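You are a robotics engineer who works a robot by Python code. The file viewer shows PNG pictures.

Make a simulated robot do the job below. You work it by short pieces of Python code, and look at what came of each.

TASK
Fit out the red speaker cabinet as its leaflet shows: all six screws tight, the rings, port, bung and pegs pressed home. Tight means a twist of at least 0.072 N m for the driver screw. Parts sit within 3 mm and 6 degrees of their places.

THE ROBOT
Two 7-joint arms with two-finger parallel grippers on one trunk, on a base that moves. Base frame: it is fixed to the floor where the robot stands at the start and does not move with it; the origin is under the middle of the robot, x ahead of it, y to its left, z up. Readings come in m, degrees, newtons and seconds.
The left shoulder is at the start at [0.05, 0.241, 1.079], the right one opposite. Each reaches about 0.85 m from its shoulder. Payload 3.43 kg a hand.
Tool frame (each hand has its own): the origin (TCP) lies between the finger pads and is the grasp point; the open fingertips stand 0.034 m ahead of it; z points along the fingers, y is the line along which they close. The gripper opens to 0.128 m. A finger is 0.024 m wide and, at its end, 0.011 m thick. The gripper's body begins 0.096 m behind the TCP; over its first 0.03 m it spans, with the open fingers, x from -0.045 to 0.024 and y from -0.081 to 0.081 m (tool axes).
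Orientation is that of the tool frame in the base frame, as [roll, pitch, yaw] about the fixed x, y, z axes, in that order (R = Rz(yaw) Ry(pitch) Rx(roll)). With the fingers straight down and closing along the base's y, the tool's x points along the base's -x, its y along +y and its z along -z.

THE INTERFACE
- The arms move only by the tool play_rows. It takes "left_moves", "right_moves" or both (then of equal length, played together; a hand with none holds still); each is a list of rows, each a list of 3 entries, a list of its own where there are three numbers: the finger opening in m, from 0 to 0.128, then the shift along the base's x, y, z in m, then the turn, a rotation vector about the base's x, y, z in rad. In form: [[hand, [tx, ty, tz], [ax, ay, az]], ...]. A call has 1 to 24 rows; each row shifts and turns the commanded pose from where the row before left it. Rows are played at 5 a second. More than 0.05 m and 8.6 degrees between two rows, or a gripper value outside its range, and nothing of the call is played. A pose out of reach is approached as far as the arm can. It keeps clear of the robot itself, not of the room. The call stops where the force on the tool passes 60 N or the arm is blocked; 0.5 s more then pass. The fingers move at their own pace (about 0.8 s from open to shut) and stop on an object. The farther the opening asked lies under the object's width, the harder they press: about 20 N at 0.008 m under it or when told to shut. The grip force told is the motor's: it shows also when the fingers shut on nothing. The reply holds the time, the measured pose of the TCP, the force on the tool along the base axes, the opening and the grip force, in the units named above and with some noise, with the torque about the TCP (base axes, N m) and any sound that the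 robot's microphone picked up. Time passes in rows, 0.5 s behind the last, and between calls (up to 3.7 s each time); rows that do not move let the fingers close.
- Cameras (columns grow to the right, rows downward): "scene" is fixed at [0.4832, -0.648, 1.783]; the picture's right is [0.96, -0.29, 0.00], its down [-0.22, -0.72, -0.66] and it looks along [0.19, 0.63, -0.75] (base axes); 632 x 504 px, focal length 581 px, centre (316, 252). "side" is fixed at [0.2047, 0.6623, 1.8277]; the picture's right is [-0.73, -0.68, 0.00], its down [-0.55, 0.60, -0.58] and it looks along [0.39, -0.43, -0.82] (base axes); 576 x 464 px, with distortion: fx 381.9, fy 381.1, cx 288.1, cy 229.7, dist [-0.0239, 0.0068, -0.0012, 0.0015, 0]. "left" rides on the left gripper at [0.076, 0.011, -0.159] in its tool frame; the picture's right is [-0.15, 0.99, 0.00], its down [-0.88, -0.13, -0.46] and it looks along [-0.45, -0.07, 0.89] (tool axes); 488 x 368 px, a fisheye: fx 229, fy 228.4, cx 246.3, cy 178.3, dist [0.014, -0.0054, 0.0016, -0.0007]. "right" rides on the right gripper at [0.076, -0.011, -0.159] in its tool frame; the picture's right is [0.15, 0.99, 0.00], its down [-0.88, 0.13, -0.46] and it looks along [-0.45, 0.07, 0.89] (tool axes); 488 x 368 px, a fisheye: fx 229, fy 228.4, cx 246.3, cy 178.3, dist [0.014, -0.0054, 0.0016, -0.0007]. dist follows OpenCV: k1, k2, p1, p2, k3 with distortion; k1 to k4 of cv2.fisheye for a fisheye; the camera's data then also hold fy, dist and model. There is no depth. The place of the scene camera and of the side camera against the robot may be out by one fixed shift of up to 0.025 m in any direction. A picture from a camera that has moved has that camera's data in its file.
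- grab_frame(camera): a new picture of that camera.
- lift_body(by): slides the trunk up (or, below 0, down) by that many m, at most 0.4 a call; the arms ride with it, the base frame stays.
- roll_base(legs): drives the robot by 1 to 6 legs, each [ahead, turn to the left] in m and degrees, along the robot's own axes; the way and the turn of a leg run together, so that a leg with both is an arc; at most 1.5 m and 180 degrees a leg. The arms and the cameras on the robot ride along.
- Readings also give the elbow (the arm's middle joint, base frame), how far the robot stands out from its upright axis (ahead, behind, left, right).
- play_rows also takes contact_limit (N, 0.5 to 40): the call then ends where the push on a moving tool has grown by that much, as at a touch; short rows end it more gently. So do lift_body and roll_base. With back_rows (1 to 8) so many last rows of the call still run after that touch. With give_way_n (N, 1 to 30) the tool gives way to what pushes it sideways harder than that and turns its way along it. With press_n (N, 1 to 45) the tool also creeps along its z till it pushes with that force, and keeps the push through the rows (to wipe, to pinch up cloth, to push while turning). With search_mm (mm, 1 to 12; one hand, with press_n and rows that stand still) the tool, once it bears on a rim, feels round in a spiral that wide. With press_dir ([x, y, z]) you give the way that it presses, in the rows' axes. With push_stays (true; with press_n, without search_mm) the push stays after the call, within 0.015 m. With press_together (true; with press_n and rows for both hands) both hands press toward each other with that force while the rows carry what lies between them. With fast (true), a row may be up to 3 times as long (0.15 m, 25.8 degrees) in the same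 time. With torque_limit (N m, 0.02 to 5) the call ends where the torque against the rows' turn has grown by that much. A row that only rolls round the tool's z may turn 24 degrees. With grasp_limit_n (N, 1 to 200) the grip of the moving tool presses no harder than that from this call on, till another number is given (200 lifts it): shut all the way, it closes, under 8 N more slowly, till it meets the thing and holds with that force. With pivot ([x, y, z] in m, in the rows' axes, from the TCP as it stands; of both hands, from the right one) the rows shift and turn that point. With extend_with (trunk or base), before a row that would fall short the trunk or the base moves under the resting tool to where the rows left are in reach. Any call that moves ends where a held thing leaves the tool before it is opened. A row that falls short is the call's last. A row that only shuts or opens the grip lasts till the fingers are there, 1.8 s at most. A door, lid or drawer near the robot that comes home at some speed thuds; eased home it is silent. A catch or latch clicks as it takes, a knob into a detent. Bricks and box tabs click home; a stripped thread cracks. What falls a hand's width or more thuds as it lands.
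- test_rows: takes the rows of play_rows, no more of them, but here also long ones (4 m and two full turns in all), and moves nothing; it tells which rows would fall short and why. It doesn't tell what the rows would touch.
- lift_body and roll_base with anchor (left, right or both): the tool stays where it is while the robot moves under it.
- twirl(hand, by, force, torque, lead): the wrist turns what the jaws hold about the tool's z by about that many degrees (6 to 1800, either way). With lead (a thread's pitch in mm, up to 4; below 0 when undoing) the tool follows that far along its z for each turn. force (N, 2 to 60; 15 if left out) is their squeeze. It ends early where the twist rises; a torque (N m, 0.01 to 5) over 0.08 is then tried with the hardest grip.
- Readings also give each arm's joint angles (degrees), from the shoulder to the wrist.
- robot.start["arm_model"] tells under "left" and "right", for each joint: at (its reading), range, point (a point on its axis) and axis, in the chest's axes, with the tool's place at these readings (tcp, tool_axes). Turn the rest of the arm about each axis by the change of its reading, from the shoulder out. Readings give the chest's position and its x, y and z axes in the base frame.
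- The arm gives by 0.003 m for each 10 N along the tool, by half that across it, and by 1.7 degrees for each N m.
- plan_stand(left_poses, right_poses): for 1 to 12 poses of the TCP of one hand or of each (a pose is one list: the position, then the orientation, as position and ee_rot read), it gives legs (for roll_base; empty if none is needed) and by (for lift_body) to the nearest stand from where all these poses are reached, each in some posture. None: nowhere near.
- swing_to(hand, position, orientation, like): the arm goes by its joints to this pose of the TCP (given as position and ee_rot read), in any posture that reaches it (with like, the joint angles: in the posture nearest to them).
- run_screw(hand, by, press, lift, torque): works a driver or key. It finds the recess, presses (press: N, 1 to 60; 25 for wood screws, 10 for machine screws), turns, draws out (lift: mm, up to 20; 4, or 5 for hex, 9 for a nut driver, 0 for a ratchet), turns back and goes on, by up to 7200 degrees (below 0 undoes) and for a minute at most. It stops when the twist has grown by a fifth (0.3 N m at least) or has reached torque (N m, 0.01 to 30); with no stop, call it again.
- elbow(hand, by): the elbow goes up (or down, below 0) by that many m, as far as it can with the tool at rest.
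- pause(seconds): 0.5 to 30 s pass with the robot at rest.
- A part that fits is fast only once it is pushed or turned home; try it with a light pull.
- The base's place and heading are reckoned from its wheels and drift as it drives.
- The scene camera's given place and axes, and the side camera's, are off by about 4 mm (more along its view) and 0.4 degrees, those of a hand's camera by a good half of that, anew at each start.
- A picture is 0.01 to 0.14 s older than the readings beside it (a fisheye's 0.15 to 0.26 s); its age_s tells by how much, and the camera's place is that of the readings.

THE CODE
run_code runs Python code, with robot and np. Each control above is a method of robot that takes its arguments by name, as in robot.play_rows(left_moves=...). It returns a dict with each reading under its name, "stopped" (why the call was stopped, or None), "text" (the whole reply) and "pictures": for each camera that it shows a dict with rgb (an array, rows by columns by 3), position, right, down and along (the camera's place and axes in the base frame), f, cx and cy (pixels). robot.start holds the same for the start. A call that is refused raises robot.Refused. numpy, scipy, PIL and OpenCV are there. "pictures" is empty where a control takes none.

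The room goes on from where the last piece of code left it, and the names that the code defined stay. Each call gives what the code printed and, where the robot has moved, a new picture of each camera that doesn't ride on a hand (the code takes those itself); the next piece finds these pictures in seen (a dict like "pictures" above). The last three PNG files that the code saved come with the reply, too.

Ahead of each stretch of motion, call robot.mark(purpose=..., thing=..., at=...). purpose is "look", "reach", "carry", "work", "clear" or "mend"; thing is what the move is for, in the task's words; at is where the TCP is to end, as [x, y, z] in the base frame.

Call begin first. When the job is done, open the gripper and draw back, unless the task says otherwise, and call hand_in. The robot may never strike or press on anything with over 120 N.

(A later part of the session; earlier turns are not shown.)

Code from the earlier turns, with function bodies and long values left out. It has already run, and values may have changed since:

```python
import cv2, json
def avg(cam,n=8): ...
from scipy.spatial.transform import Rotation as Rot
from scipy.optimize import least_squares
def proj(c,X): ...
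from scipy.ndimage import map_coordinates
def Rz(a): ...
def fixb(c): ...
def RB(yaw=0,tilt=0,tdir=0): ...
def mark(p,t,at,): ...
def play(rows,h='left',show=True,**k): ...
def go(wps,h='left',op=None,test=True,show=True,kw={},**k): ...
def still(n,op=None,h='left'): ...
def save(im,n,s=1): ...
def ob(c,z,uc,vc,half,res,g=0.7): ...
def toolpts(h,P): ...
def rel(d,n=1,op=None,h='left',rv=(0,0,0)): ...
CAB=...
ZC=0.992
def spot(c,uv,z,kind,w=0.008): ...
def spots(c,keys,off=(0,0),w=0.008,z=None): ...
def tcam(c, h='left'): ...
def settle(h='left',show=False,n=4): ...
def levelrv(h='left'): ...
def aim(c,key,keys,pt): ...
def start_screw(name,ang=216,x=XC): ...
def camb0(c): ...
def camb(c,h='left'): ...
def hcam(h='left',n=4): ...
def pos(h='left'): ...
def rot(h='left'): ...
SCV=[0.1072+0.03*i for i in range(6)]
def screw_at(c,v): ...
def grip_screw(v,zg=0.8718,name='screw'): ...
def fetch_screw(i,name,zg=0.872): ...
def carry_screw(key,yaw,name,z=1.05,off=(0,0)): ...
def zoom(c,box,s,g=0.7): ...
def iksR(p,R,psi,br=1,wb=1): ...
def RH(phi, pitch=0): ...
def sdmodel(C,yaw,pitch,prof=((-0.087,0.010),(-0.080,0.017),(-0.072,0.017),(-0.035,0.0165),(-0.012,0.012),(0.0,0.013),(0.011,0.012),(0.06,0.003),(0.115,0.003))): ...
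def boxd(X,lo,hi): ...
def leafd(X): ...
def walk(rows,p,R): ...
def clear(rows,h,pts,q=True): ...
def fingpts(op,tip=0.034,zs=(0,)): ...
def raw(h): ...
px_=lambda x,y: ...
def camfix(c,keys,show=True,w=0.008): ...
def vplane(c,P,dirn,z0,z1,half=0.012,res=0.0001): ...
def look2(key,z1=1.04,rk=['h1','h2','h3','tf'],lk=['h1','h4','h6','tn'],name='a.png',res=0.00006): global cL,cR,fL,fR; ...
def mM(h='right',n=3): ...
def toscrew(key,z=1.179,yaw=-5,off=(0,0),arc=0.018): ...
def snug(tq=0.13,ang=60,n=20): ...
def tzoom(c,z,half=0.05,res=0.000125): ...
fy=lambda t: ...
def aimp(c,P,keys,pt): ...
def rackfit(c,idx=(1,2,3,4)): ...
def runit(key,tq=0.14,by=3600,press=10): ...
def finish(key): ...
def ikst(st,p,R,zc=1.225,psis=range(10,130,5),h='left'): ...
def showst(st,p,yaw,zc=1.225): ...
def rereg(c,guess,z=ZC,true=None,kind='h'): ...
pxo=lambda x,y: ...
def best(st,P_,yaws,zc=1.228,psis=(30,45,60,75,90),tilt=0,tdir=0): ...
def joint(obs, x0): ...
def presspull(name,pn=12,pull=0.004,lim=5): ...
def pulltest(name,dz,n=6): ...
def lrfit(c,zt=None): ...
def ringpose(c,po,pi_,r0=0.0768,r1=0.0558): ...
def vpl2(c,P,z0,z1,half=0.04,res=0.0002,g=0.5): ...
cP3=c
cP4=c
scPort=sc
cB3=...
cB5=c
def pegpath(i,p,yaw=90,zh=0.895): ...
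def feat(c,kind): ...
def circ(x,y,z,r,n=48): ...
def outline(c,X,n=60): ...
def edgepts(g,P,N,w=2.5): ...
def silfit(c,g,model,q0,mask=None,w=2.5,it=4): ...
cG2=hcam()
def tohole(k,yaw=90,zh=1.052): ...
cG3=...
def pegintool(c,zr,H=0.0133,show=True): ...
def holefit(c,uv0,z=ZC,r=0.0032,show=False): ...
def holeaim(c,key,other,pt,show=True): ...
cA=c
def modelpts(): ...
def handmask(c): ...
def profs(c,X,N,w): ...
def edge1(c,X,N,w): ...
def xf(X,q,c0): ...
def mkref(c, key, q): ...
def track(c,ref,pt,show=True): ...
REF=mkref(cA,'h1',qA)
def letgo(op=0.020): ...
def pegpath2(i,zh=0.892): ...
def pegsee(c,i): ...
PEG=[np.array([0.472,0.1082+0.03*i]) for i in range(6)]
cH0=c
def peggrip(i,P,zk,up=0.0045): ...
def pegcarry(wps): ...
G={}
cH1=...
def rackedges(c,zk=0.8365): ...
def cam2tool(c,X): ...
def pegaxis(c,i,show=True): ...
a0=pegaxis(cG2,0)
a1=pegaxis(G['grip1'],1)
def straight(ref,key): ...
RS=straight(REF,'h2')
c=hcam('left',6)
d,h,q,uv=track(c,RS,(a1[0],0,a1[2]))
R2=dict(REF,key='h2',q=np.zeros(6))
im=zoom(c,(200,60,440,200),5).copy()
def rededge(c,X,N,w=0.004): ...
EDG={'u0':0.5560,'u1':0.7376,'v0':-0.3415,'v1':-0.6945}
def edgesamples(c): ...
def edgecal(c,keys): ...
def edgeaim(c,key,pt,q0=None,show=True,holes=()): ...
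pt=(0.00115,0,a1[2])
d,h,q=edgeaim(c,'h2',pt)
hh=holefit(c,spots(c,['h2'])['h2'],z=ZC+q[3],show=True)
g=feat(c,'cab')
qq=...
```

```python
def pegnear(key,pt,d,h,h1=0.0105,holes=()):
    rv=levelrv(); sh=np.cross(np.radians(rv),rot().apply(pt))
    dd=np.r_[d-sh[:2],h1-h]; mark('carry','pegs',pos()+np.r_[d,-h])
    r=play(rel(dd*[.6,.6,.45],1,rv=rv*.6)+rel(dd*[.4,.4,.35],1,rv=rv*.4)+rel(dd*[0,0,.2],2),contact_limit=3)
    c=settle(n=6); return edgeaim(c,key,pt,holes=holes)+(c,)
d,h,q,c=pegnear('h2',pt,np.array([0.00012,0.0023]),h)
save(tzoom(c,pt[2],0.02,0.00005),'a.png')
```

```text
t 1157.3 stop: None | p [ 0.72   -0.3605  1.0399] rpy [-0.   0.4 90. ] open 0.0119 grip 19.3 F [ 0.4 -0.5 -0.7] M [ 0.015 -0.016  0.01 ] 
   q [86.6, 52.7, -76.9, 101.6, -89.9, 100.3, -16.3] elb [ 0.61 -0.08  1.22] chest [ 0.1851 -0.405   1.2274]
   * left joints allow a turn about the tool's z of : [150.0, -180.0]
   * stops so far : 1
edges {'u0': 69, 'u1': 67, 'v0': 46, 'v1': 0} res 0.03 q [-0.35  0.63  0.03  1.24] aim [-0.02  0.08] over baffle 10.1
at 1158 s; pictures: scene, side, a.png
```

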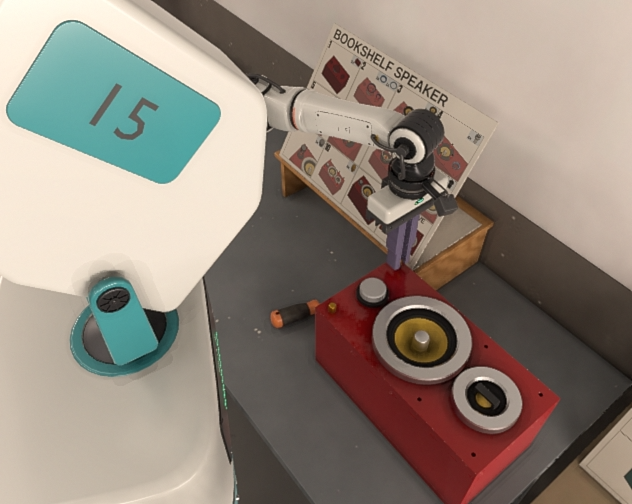

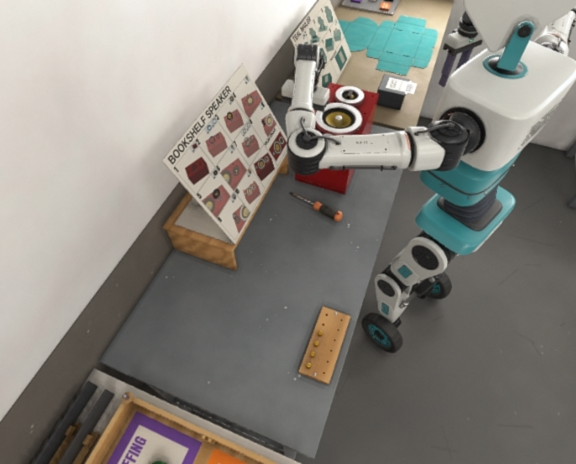

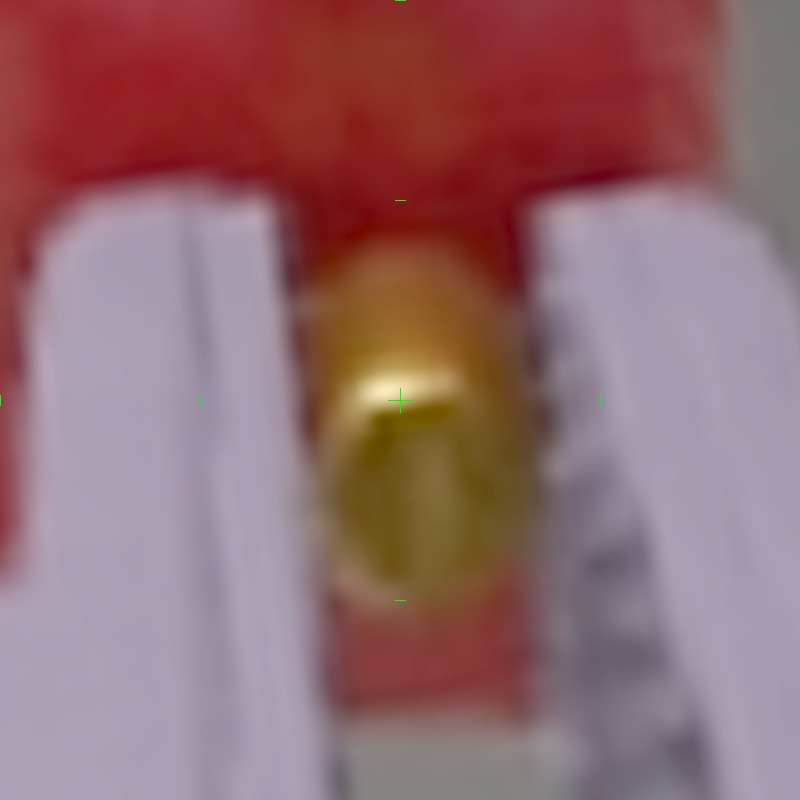

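```python
def pegin(key,pt,d,h,holes=()):
    mark('carry','pegs',pos()+np.r_[d,-h])
    n=int(np.ceil((h+0.001)/0.001))
    r=play(rel(np.r_[d,-0.001],1)+rel((0,0,-0.001*n),n),contact_limit=3)
    c=hcam('left',6); return edgeaim(c,key,pt,holes=holes)+(c,)
d,h,q,c=pegin('h2',pt,d,h); pegintool(c,pt[2])
save(tzoom(c,pt[2],0.02,0.00005),'a.png')
```

```text
t 1160.3 stop: stopped in row 10 (left hand): the force on the tool changed by as much as was asked; the commanded pose now lies on the row's line, as far along as the tool got | p [ 0.7208 -0.3592  1.0338] rpy [-0.   0.3 89.9] open 0.0119 grip 19.9 F [ 0.9 -0.1 -0.6] M [ 0.008 -0.035  0.   ] 
   q [85.8, 53.0, -77.1, 101.9, -90.5, 99.5, -16.4] elb [ 0.62 -0.08  1.22] chest [ 0.1852 -0.4051  1.2273]
   * left joints allow a turn about the tool's z of : [150.0, -190.0]
   * stops so far : 1
   * stopped in row 10 (left hand) : the force on the tool changed by as much as was asked; the commanded pose now lies on the row's line, as far along as the tool got
edges {'u0': 65, 'u1': 64, 'v0': 49, 'v1': 0} res 0.03 q [ 0.39  1.53 -0.08  2.5 ] aim [-0.12 -0.57] over baffle 2.4
peg in tool [ 1.03 -0.58  5.08] 0.13 60
at 1160 s; pictures: scene, side, a.png
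```

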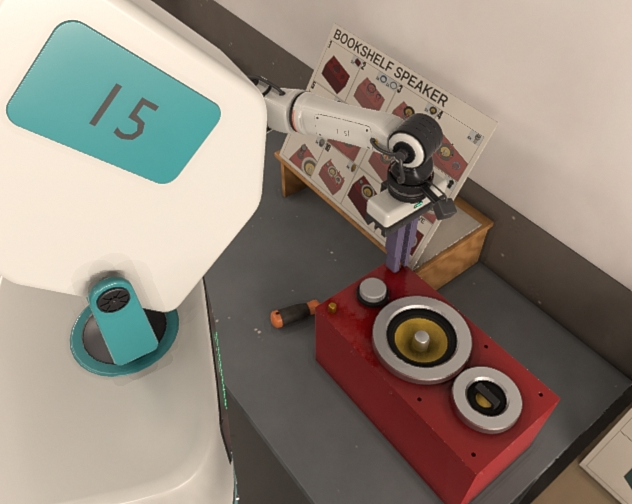

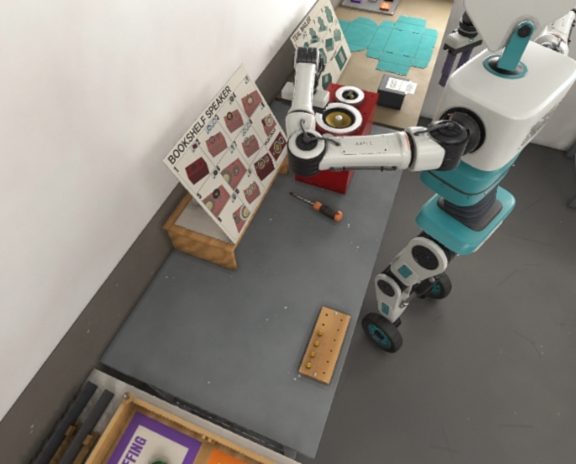

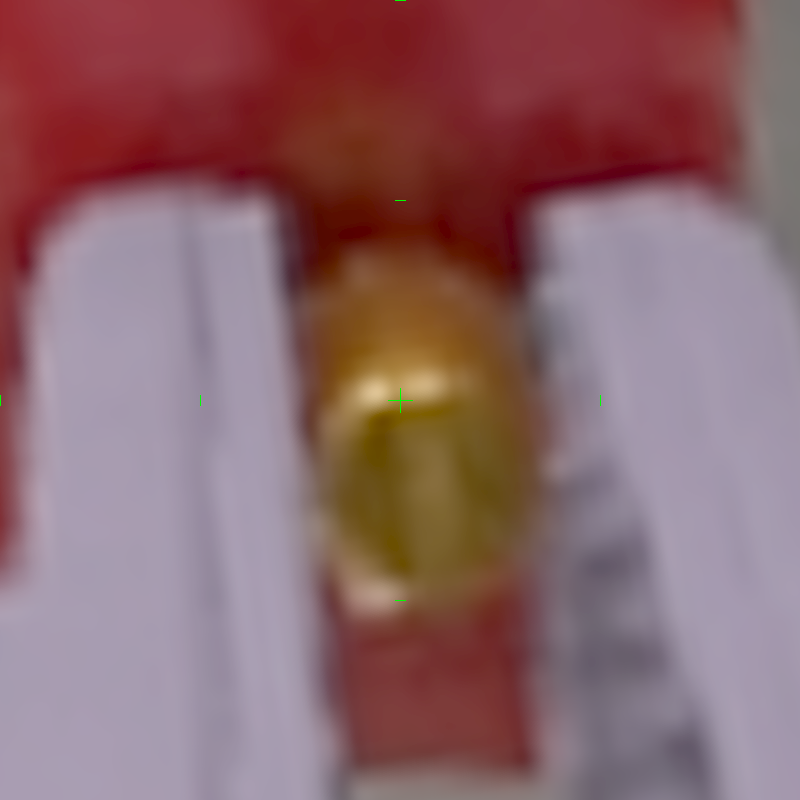

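```python
mark('work','pegs',pos()+[0,0,-0.004])
r=play(still(7),press_n=13)
c=hcam('left',6); d,h,q=edgeaim(c,'h2',pt); pegintool(c,pt[2])
save(tzoom(c,pt[2],0.02,0.00005),'a.png')
```

```text
t 1162.1 stop: None | p [ 0.7186 -0.3611  1.0257] rpy [-0.2  0.5 90. ] open 0.0119 grip 20.1 F [-1.5  2.6  9.8] M [ 0.053  0.055 -0.02 ] 
   q [85.1, 53.0, -77.3, 102.0, -91.2, 98.7, -16.4] elb [ 0.61 -0.08  1.21] chest [ 0.1836 -0.4054  1.2264]
   * left_mean force : [-1.44, 1.12, 9.17]
   * right_mean force : [0.03, -0.08, -0.08]
   * left joints allow a turn about the tool's z of : [150.0, -190.0]
   * stops so far : 1
edges {'u0': 64, 'u1': 63, 'v0': 50, 'v1': 0} res 0.03 q [-1.65  0.69  0.09 -0.98] aim [-0.13  0.59] over baffle -2.1
peg in tool [ 0.78 -0.59  5.13] 0.14 60
at 1162 s; pictures: scene, side, a.png
```

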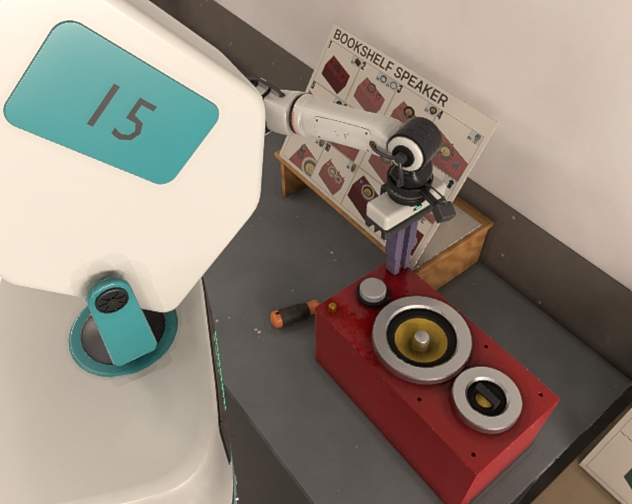

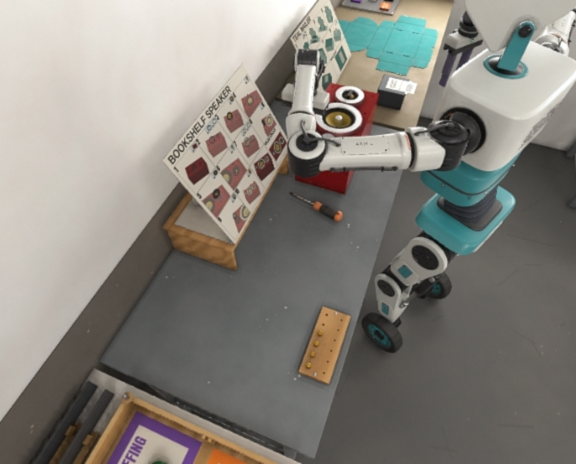

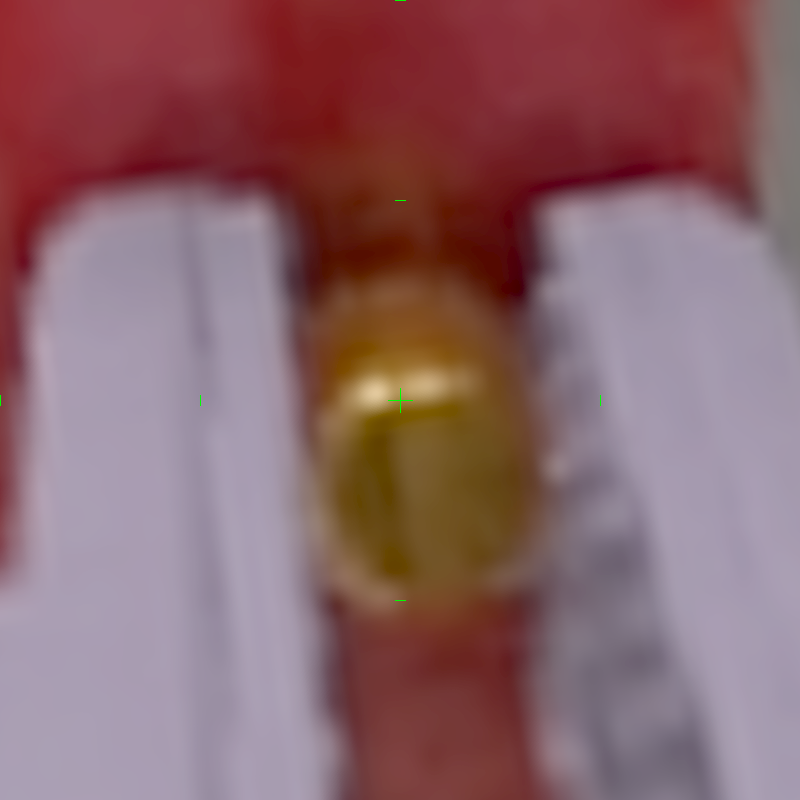

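```python
cPrev=c
mark('work','pegs',pos()+[0,0,-0.001])
r=play(still(5),press_n=15)
c=hcam('left',6); d,h,q=edgeaim(c,'h2',pt); pegintool(c,pt[2])
save(tzoom(c,pt[2],0.02,0.00005),'a.png')
sc=fixb(avg('scene')); save(zoom(sc,(375,235,425,285),16),'c.png')
```

```text
t 1163.5 stop: None | p [ 0.7196 -0.3611  1.0248] rpy [-0.2  0.5 90.1] open 0.012 grip 19.9 F [-1.2  2.2 14.8] M [ 0.094  0.136 -0.01 ] 
   q [84.7, 53.0, -77.4, 101.9, -91.5, 98.4, -16.4] elb [ 0.62 -0.08  1.21] chest [ 0.183  -0.4054  1.2265]
   * left_mean force : [-1.93, 1.7, 12.39]
   * right_mean force : [-0.02, 0.33, 0.19]
   * left joints allow a turn about the tool's z of : [150.0, -190.0]
   * heard : snap
   * stops so far : 1
edges {'u0': 64, 'u1': 60, 'v0': 51, 'v1': 0} res 0.04 q [-0.67  0.58  0.06  1.64] aim [-0.06  0.39] over baffle -5.6
peg in tool [ 0.65 -0.64  5.22] 0.2 60
at 1163 s; pictures: scene, side, a.png, c.png
```

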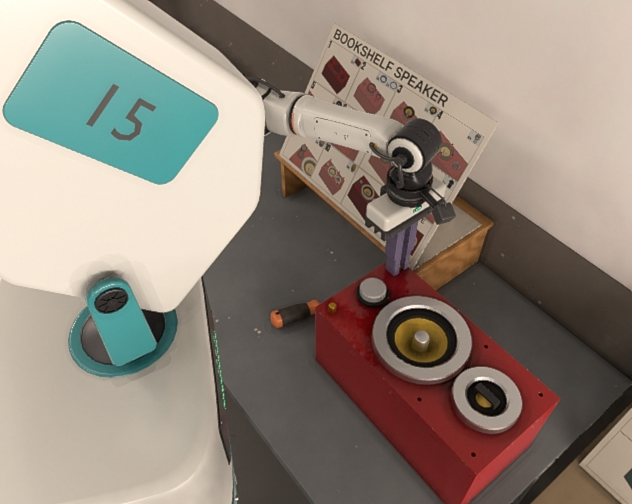

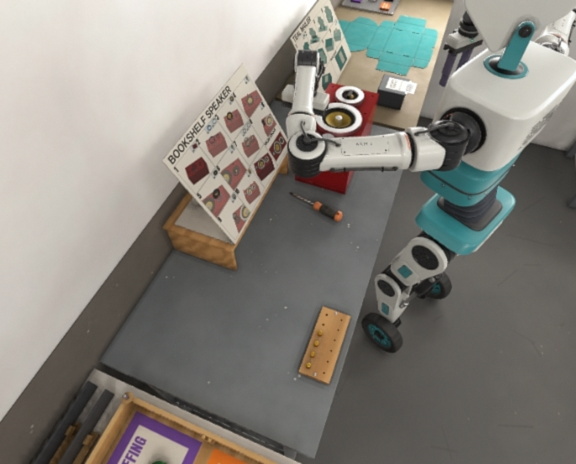

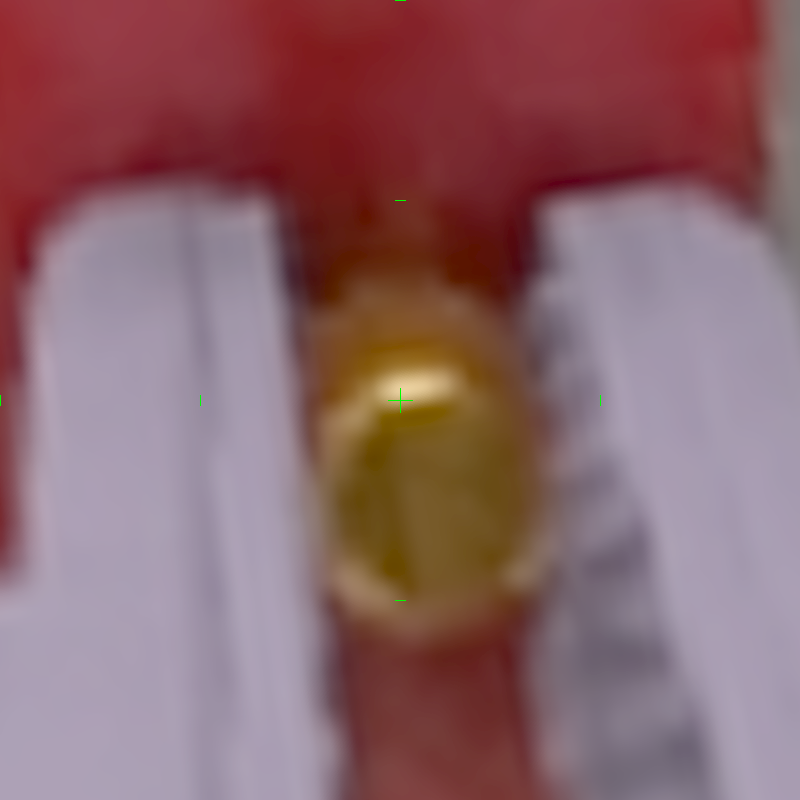

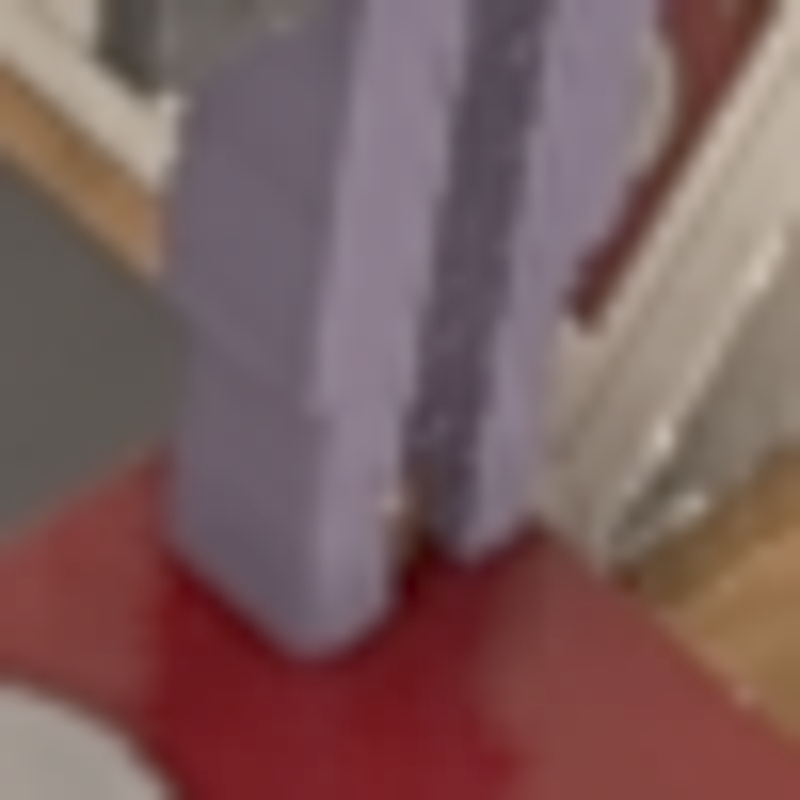

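```python
cPrev2=c
r=pulltest('pegs',0.0072,4)
c=hcam('left',6); d,h,q=edgeaim(c,'h2',pt); pegintool(c,pt[2])
save(np.hstack([tzoom(cc,0.0312,0.016,0.00005) for cc in (cPrev2,c)]),'a.png')
```

```text
t 1165.0 stop: None | p [ 0.72   -0.3604  1.0251] rpy [-0.1  0.4 90. ] open 0.0115 grip 20.3 F [0.2 0.5 1.9] M [-0.078  0.019 -0.02 ] 
   q [84.7, 53.0, -77.3, 102.0, -91.3, 98.6, -16.4] elb [ 0.62 -0.08  1.21] chest [ 0.1852 -0.4062  1.2273]
   * left_mean force : [-0.62, 0.74, 1.73]
   * right_mean force : [0.55, 0.11, -0.28]
   * left joints allow a turn about the tool's z of : [150.0, -190.0]
   * stops so far : 1
pull F [-0.62, 0.74, 1.73]
edges {'u0': 63, 'u1': 61, 'v0': 51, 'v1': 0} res 0.03 q [-0.28  1.31  0.08  1.76] aim [-0.06  0.4 ] over baffle -5.5
peg in tool [ 0.49 -0.76  5.21] 0.15 60
at 1165 s; pictures: scene, side, a.png
```

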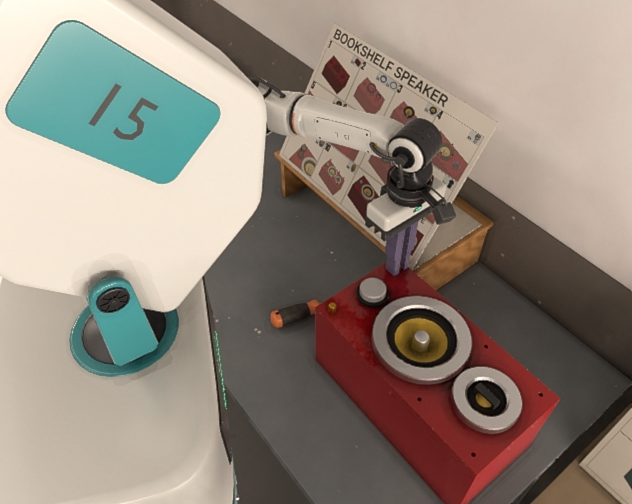

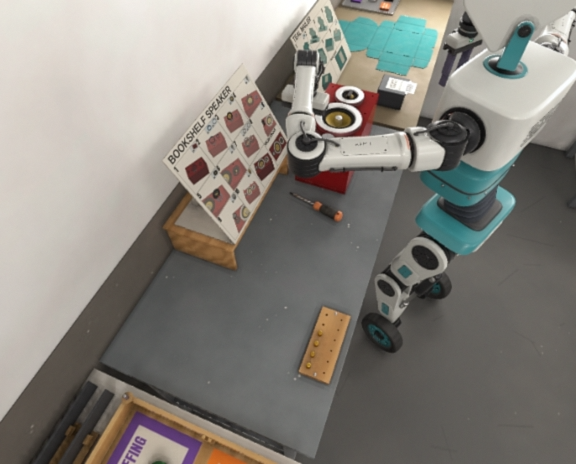

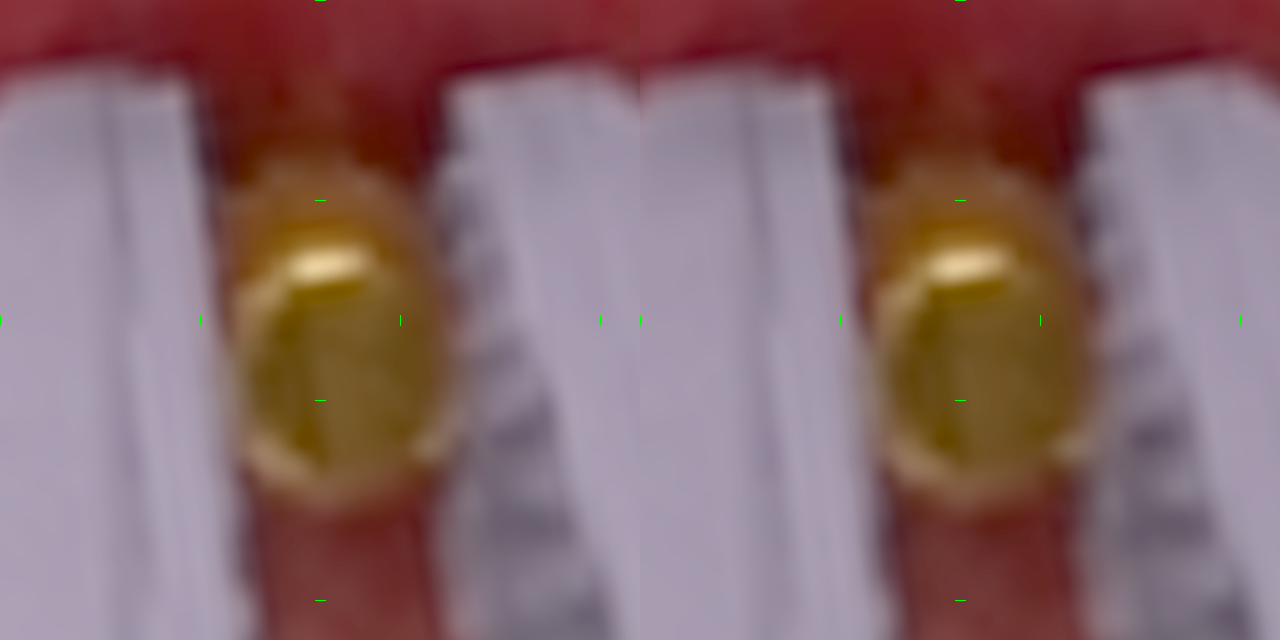

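```python
r=pulltest('pegs',0.0023,2)
c=hcam('left',6); d,h,q=edgeaim(c,'h2',pt); pegintool(c,pt[2]); cS2=c
save(np.hstack([tzoom(cc,0.0312,0.016,0.00005) for cc in (cPrev2,c)]),'a.png')
```

```text
t 1166.2 stop: None | p [ 0.7201 -0.3604  1.0252] rpy [-0.   0.4 90. ] open 0.0115 grip 20.0 F [-0.6  0.1 -3.1] M [-0.048 -0.014  0.   ] 
   q [84.8, 53.0, -77.3, 102.0, -91.3, 98.6, -16.4] elb [ 0.62 -0.08  1.21] chest [ 0.1855 -0.4062  1.2272]
   * left_mean force : [0.21, -0.15, -2.64]
   * right_mean force : [-0.07, -0.11, -0.22]
   * left joints allow a turn about the tool's z of : [150.0, -180.0]
   * stops so far : 1
pull F [0.21, -0.15, -2.64]
edges {'u0': 63, 'u1': 61, 'v0': 50, 'v1': 0} res 0.03 q [-0.25  1.33  0.09  1.84] aim [-0.07  0.44] over baffle -5.5
peg in tool [ 0.46 -0.77  5.22] 0.15 60
at 1166 s; pictures: scene, side, a.png
```

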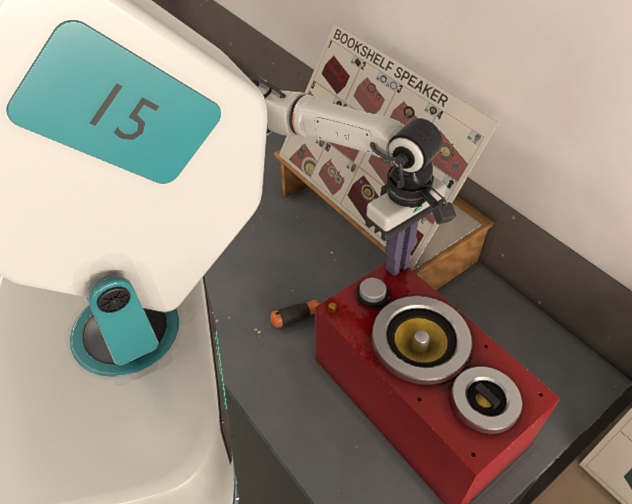

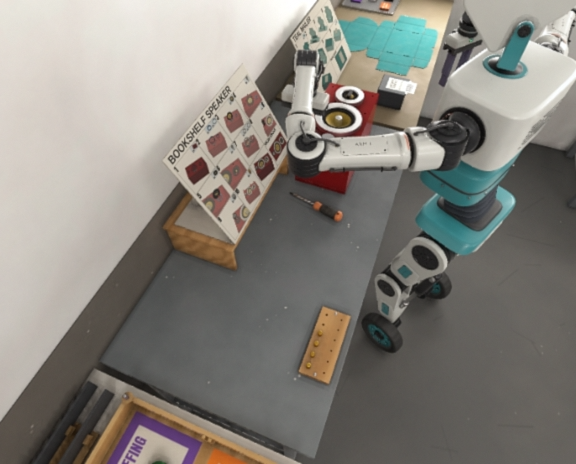

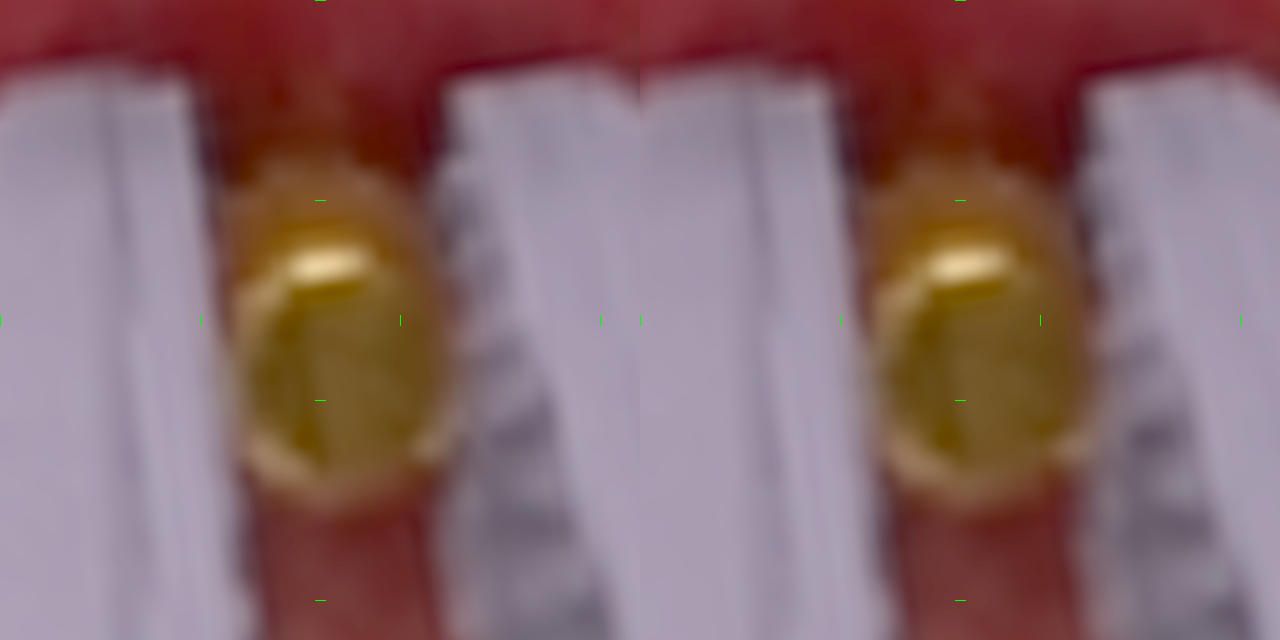

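```python
letgo(0.024)
r=play(rel((0,0,0.024),2))
c=settle(n=6); cC2=c
d,h,q=edgeaim(c,'h2',(0,0,0))
sc=fixb(avg('scene')); save(np.hstack([zoom(sc,(310,280,360,330),14),zoom(sc,(375,240,425,290),14)]),'c.png')
zb=ZC+q[3]; Hs={k:xf(np.r_[CAB[k],ZC][None],np.r_[q,0,0],np.r_[CAB['h2'],ZC])[0] for k in('h1','h2')}
save(np.hstack([ob(c,zb,*Hs[k][:2],0.02,0.00006) for k in Hs]),'a.png')
g=feat(c,'cab')
for k in Hs:
    qq,e,E=silfit(c,g,lambda x:np.vstack([circ(x[0],x[1],zb,x[2]),circ(x[0],x[1],zb+x[3],x[2])]),[*Hs[k][:2],0.006,0.011]); print(k,np.round((qq-np.r_[Hs[k][:2],0,0])*1000,2))
```

```text
t 1168.4 stop: None | p [ 0.72   -0.3602  1.0552] rpy [-0.   0.5 90. ] open 0.0238 grip 0.1 F [ 0.3 -0.6 -0.1] M [ 0.04  -0.036  0.   ] 
   q [87.8, 52.5, -75.4, 101.1, -88.7, 102.4, -16.3] elb [ 0.62 -0.08  1.22] chest [ 0.1854 -0.4061  1.2272]
   * left joints allow a turn about the tool's z of : [150.0, -180.0]
   * stops so far : 1
edges {'u0': 72, 'u1': 71, 'v0': 53, 'v1': 0} res 0.04 q [0.   0.37 0.05 0.47] aim [ 0.31 -2.01] over baffle 62.9
h1 [-0.83 -0.21  5.88 11.39]
h2 [-0.06  0.43  6.38  4.31]
at 1169 s; pictures: scene, side, c.png, a.png
```

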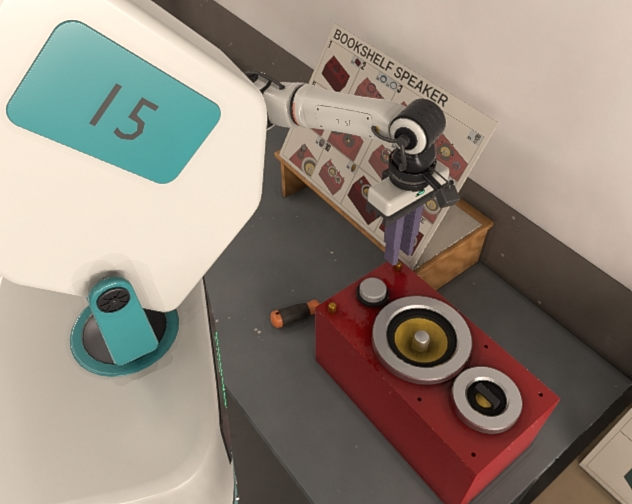

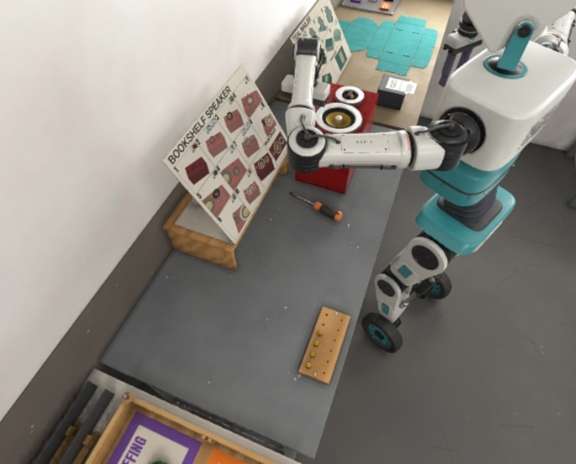

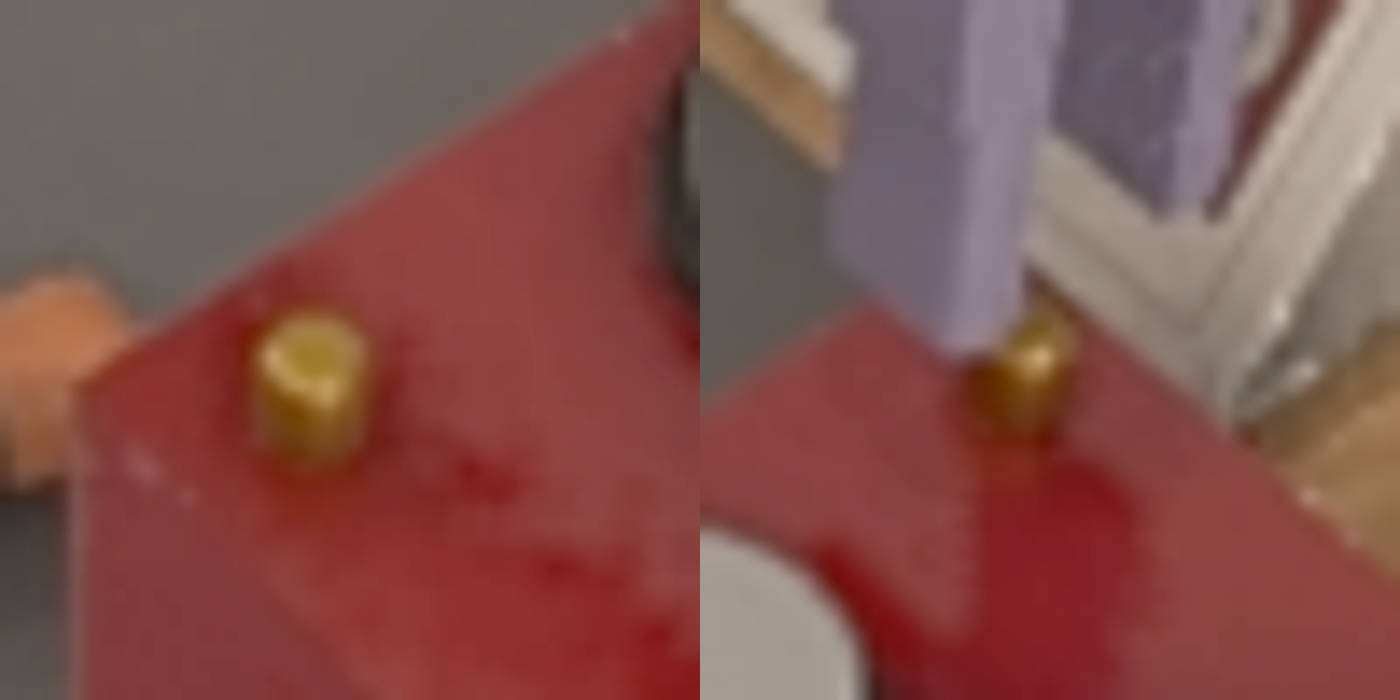

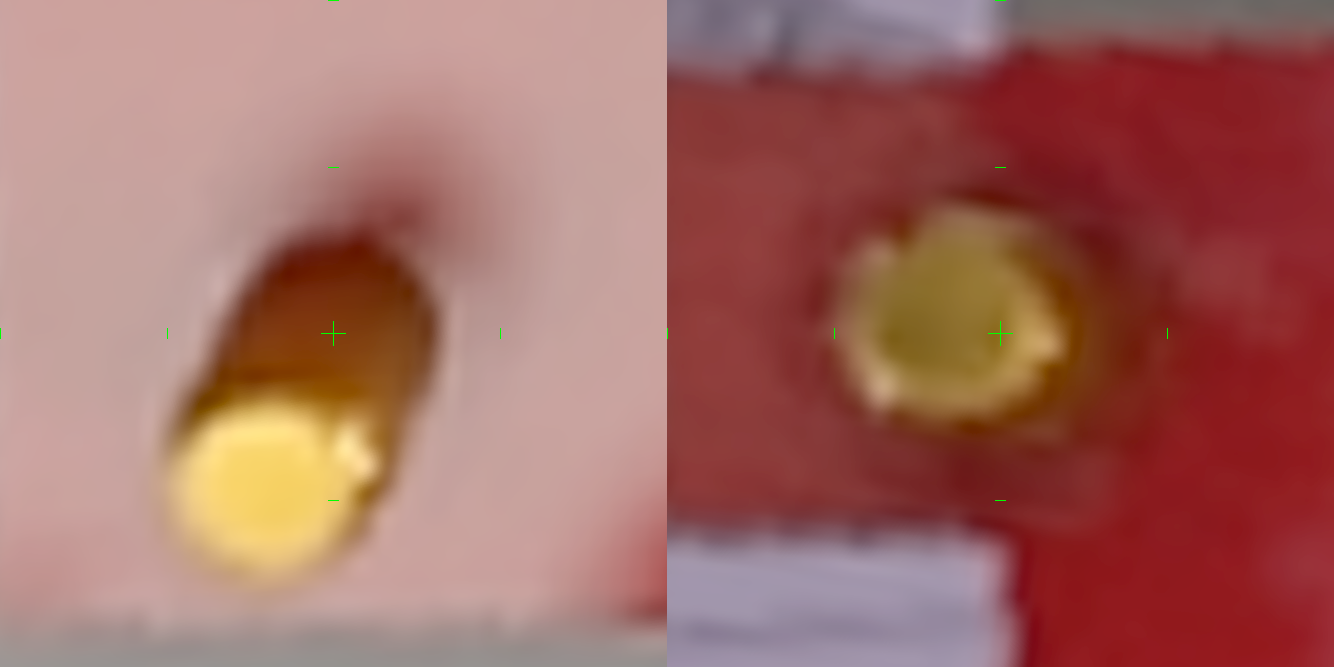

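```python
p=pos()
wps=[((0.66,-0.26,1.065),RB(90)),((0.53,PEG[2][1]-0.03,0.95),RB(90)),((*PEG[2],0.915),RB(90)),((*PEG[2],0.892),RB(90))]
mark('reach','pegs',wps[-1][0])
r=go(wps,op=0.024)
c=settle(); cI0=c
P,zk=pegsee(c,2); pegaxis(c,2)
sc=fixb(avg('scene',12)); scP2=sc
save(np.hstack([zoom(sc,(310,280,360,330),14),zoom(sc,(375,240,425,290),14)]),'c.png')
o=spots(scPort,['h1','h2'],w=0.012); print(o, sc['position'], scPort['position'])
save(np.hstack([ob(sc,ZC,*o[k],0.02,0.00006) for k in o]),'a.png')
```

```text
t 1172.7 stop: None | p [0.4704 0.1672 0.8941] rpy [ 0.1 -0.4 90. ] open 0.0238 grip 0.1 F [-0.7 -0.3  0.6] M [-0.032  0.001  0.01 ] 
   q [82.7, 142.0, -109.2, 103.0, -89.8, 65.5, -105.0] elb [0.21 0.08 1.25] chest [ 0.1853 -0.4049  1.23  ]
   * left joints allow a turn about the tool's z of : [60.0, -280.0]
   * stops so far : 1
rack [-1.95  0.2   0.92] peg [471.99 167.69   5.47] 0.17 60 vs holes [41.44  0.29]
peg axis at rack top, tool [ 0.56 -1.02 57.44] n 6 res 1.57
{'h1': array([ 0.5734, -0.3626]), 'h2': array([ 0.7204, -0.3629])} [ 0.2059 -0.7913  1.777 ] [ 0.2059 -0.7913  1.777 ]
at 1173 s; pictures: scene, side, c.png, a.png
```

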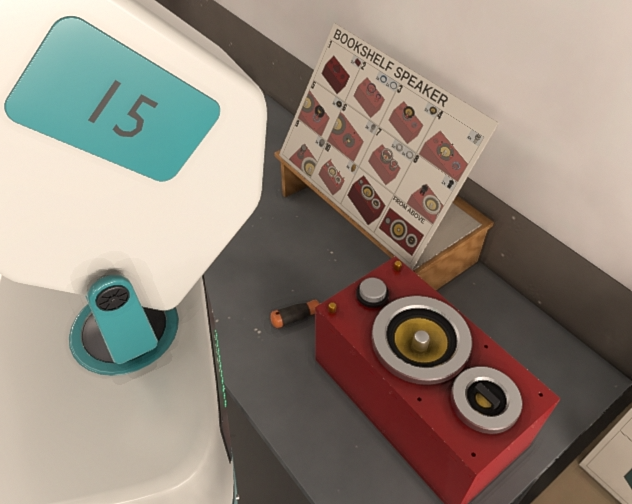

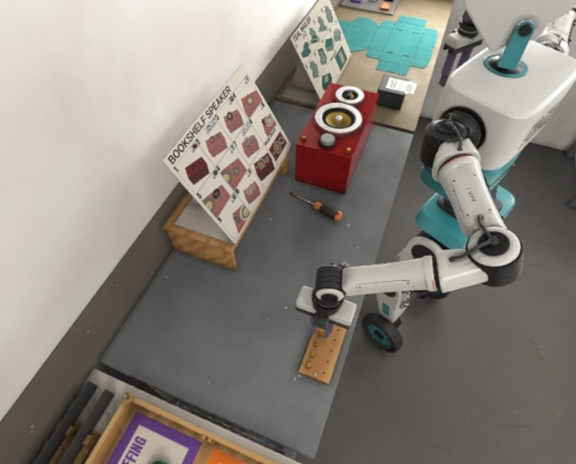

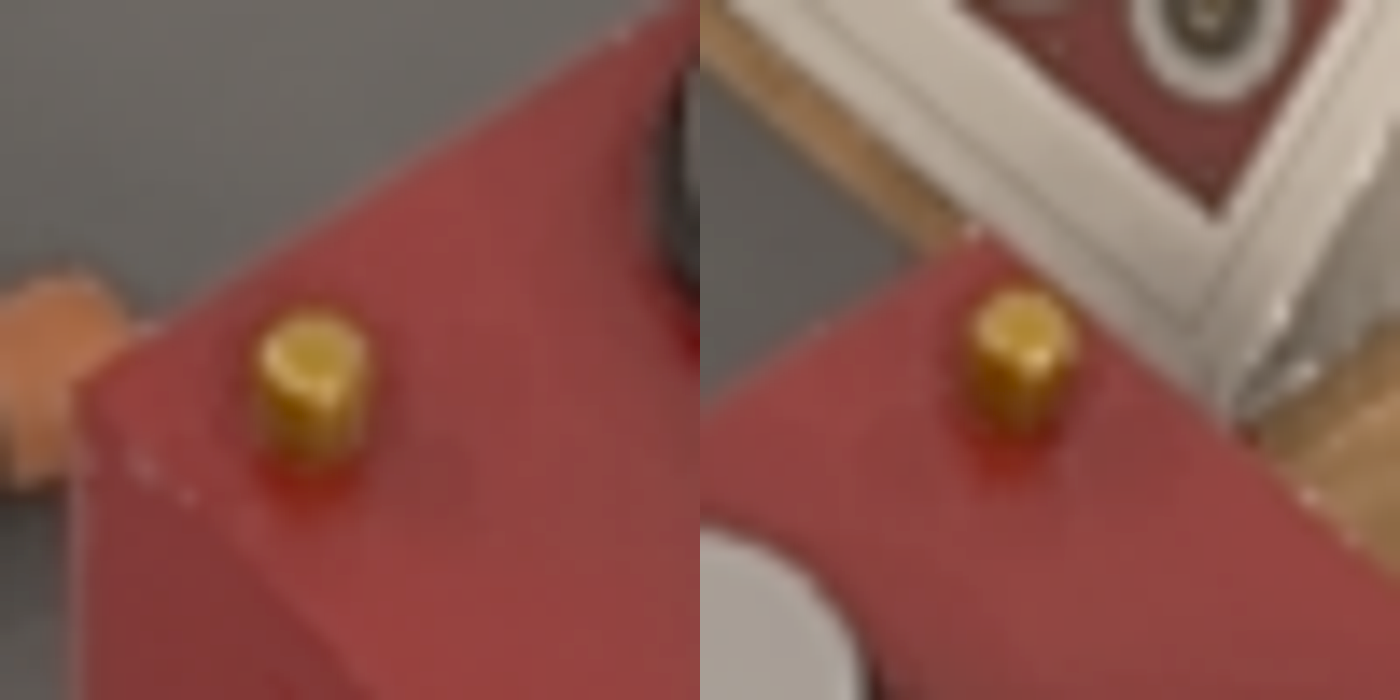

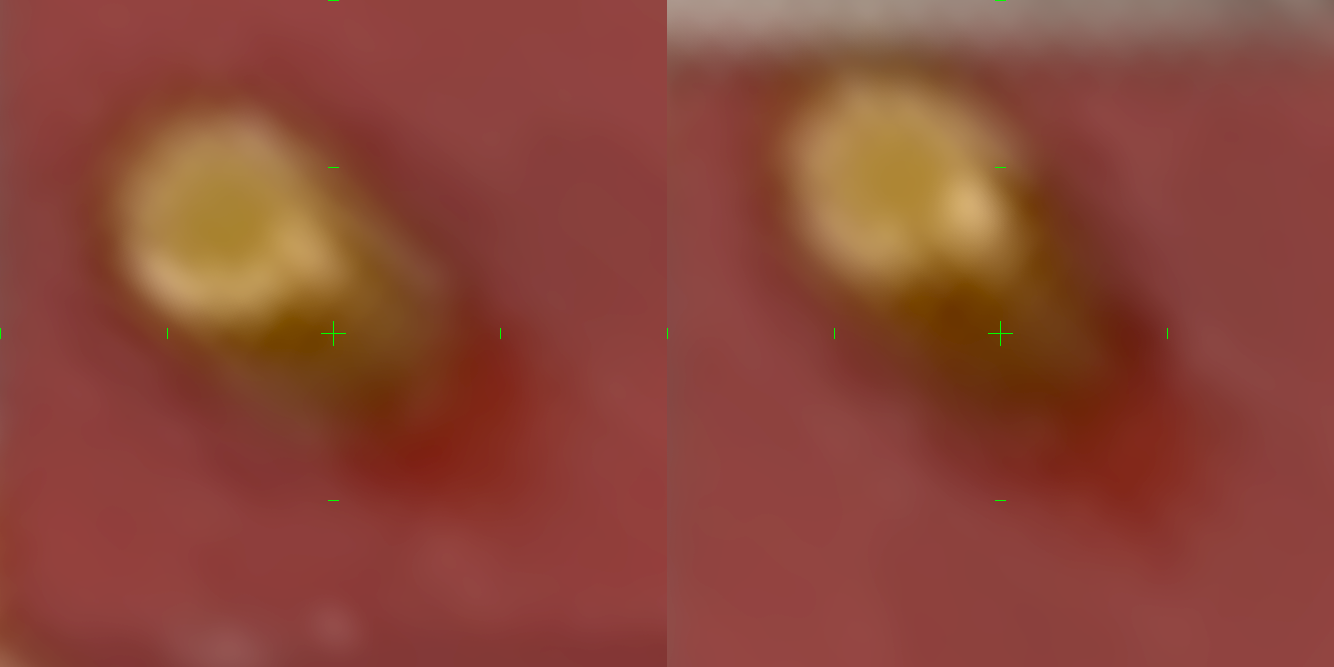

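```python
def topfit(c,z,uv0,r=0.0057,w=0.002,angs=None,ret=False):
    # outer edge of the bright top (chamfer included), green channel
    g=c['rgb'].astype(float)[...,1]; u,v=uv0; angs=np.radians(np.arange(0,360,8) if angs is None else angs)
    for it in range(4):
        pts=[]; rs=np.arange(r-w,r+w+1e-6,0.00005)
        for a in angs:
            p=proj(c,np.c_[u+rs*np.cos(a),v+rs*np.sin(a),np.full(len(rs),z)]); val=map_coordinates(g,[p[:,1],p[:,0]],order=3,mode='nearest')
            dv=-np.gradient(val); i=dv.argmax()
            if 0<i<len(rs)-1 and dv[i]>0.4: pts.append((u+rs[i]*np.cos(a),v+rs[i]*np.sin(a)))
        pts=np.array(pts); s=least_squares(lambda q:np.hypot(pts[:,0]-q[0],pts[:,1]-q[1])-q[2],[u,v,r],loss='cauchy',f_scale=0.00025,x_scale=1e-3); u,v=s.x[:2]
    return s.x,pts
HT=0.0135
def showtop(c,zb,hole,lab):
    x,pts=topfit(c,zb+HT,hole+[0,-0.0008]); print(lab,'top off',np.round((x[:2]-hole)*1000,2),'r',round(x[2]*1000,2),len(pts))
    im=ob(c,zb+HT,*hole,0.012,0.00007).copy(); n=im.shape[0]
    for p in pts: cv2.circle(im,(int((hole[1]+0.012-p[1])/0.00007),int((hole[0]+0.012-p[0])/0.00007)),1,(0,0,255),-1)
    cv2.putText(im,lab,(5,20),0,.6,(255,255,255)); return im
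ims=[]
d,h,q=edgeaim(cC2,'h2',(0,0,0),show=False); zb=ZC+q[3]
for k in('h1','h2'):
    Hk=xf(np.r_[CAB[k],ZC][None],np.r_[q,0,0],np.r_[CAB['h2'],ZC])[0][:2]; ims.append(showtop(cC2,zb,Hk,k+' hand'))
o=spots(scPort,['h1','h2'],w=0.012)
for k in('h1','h2'): ims.append(showtop(scP2,ZC,o[k],k+' scene'))
def rackpose(c,ids,pids):
    o=[];T=[]
    for k in ids: o.append(proj(c,[*spot(c,(0.4305,SCV[k]),0.8365,'h',0.008),0.8365])[0]); T.append((0,0.03*k))
    for k in pids: o.append(proj(c,[*spot(c,(0.472,SCV[k]),0.8365,'h',0.008),0.8365])[0]); T.append((0.042,0.03*k))
    o=np.array(o); T=np.array(T); W=lambda T,q:np.c_[np.array(T)@Rz(q[2])[:2,:2].T+q[:2],np.full(len(T),q[3])]
    s=least_squares(lambda q:(proj(c,W(T,q))-o).ravel(),[0.43,0.107,0,0.8365],x_scale=[1e-3,1e-3,1e-2,1e-3]); print(np.round(s.fun,2),s.x); return lambda i:W([(0.042,0.03*i)],s.x)[0]
f=rackpose(cI0,(0,1,2),(0,1))
for i in (2,3): X=f(i); ims.append(showtop(cI0,X[2],X[:2],'rack%d'%i))
f=rackpose(cH0,(0,1),(0,))
for i in (1,2): X=f(i); ims.append(showtop(cH0,X[2],X[:2],'H0 rack%d'%i))
save(np.vstack([np.hstack(ims[:4]),np.hstack(ims[4:])]),'a.png')
```

```text
h1 hand top off [-0.52 -0.47] r 4.63 45
h2 hand top off [ 0.35 -1.15] r 6.03 45
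h1 scene top off [ 0.4  -0.81] r 5.78 45
h2 scene top off [ 0.31 -1.05] r 5.75 45
[ 0.01  0.02 -0.11  0.    0.05  0.01 -0.02 -0.08  0.07  0.05] [0.4301 0.1075 0.0014 0.8366]
rack2 top off [0.58 0.92] r 5.83 40
rack3 top off [-0.27  1.24] r 4.92 45
[ 0.06 -0.02 -0.05 -0.02 -0.01  0.04] [ 0.4298  0.1067 -0.0008  0.8356]
H0 rack1 top off [0.13 0.76] r 5.35 41
H0 rack2 top off [-0.6   1.24] r 5.02 45
at 1173 s; pictures: a.png
```

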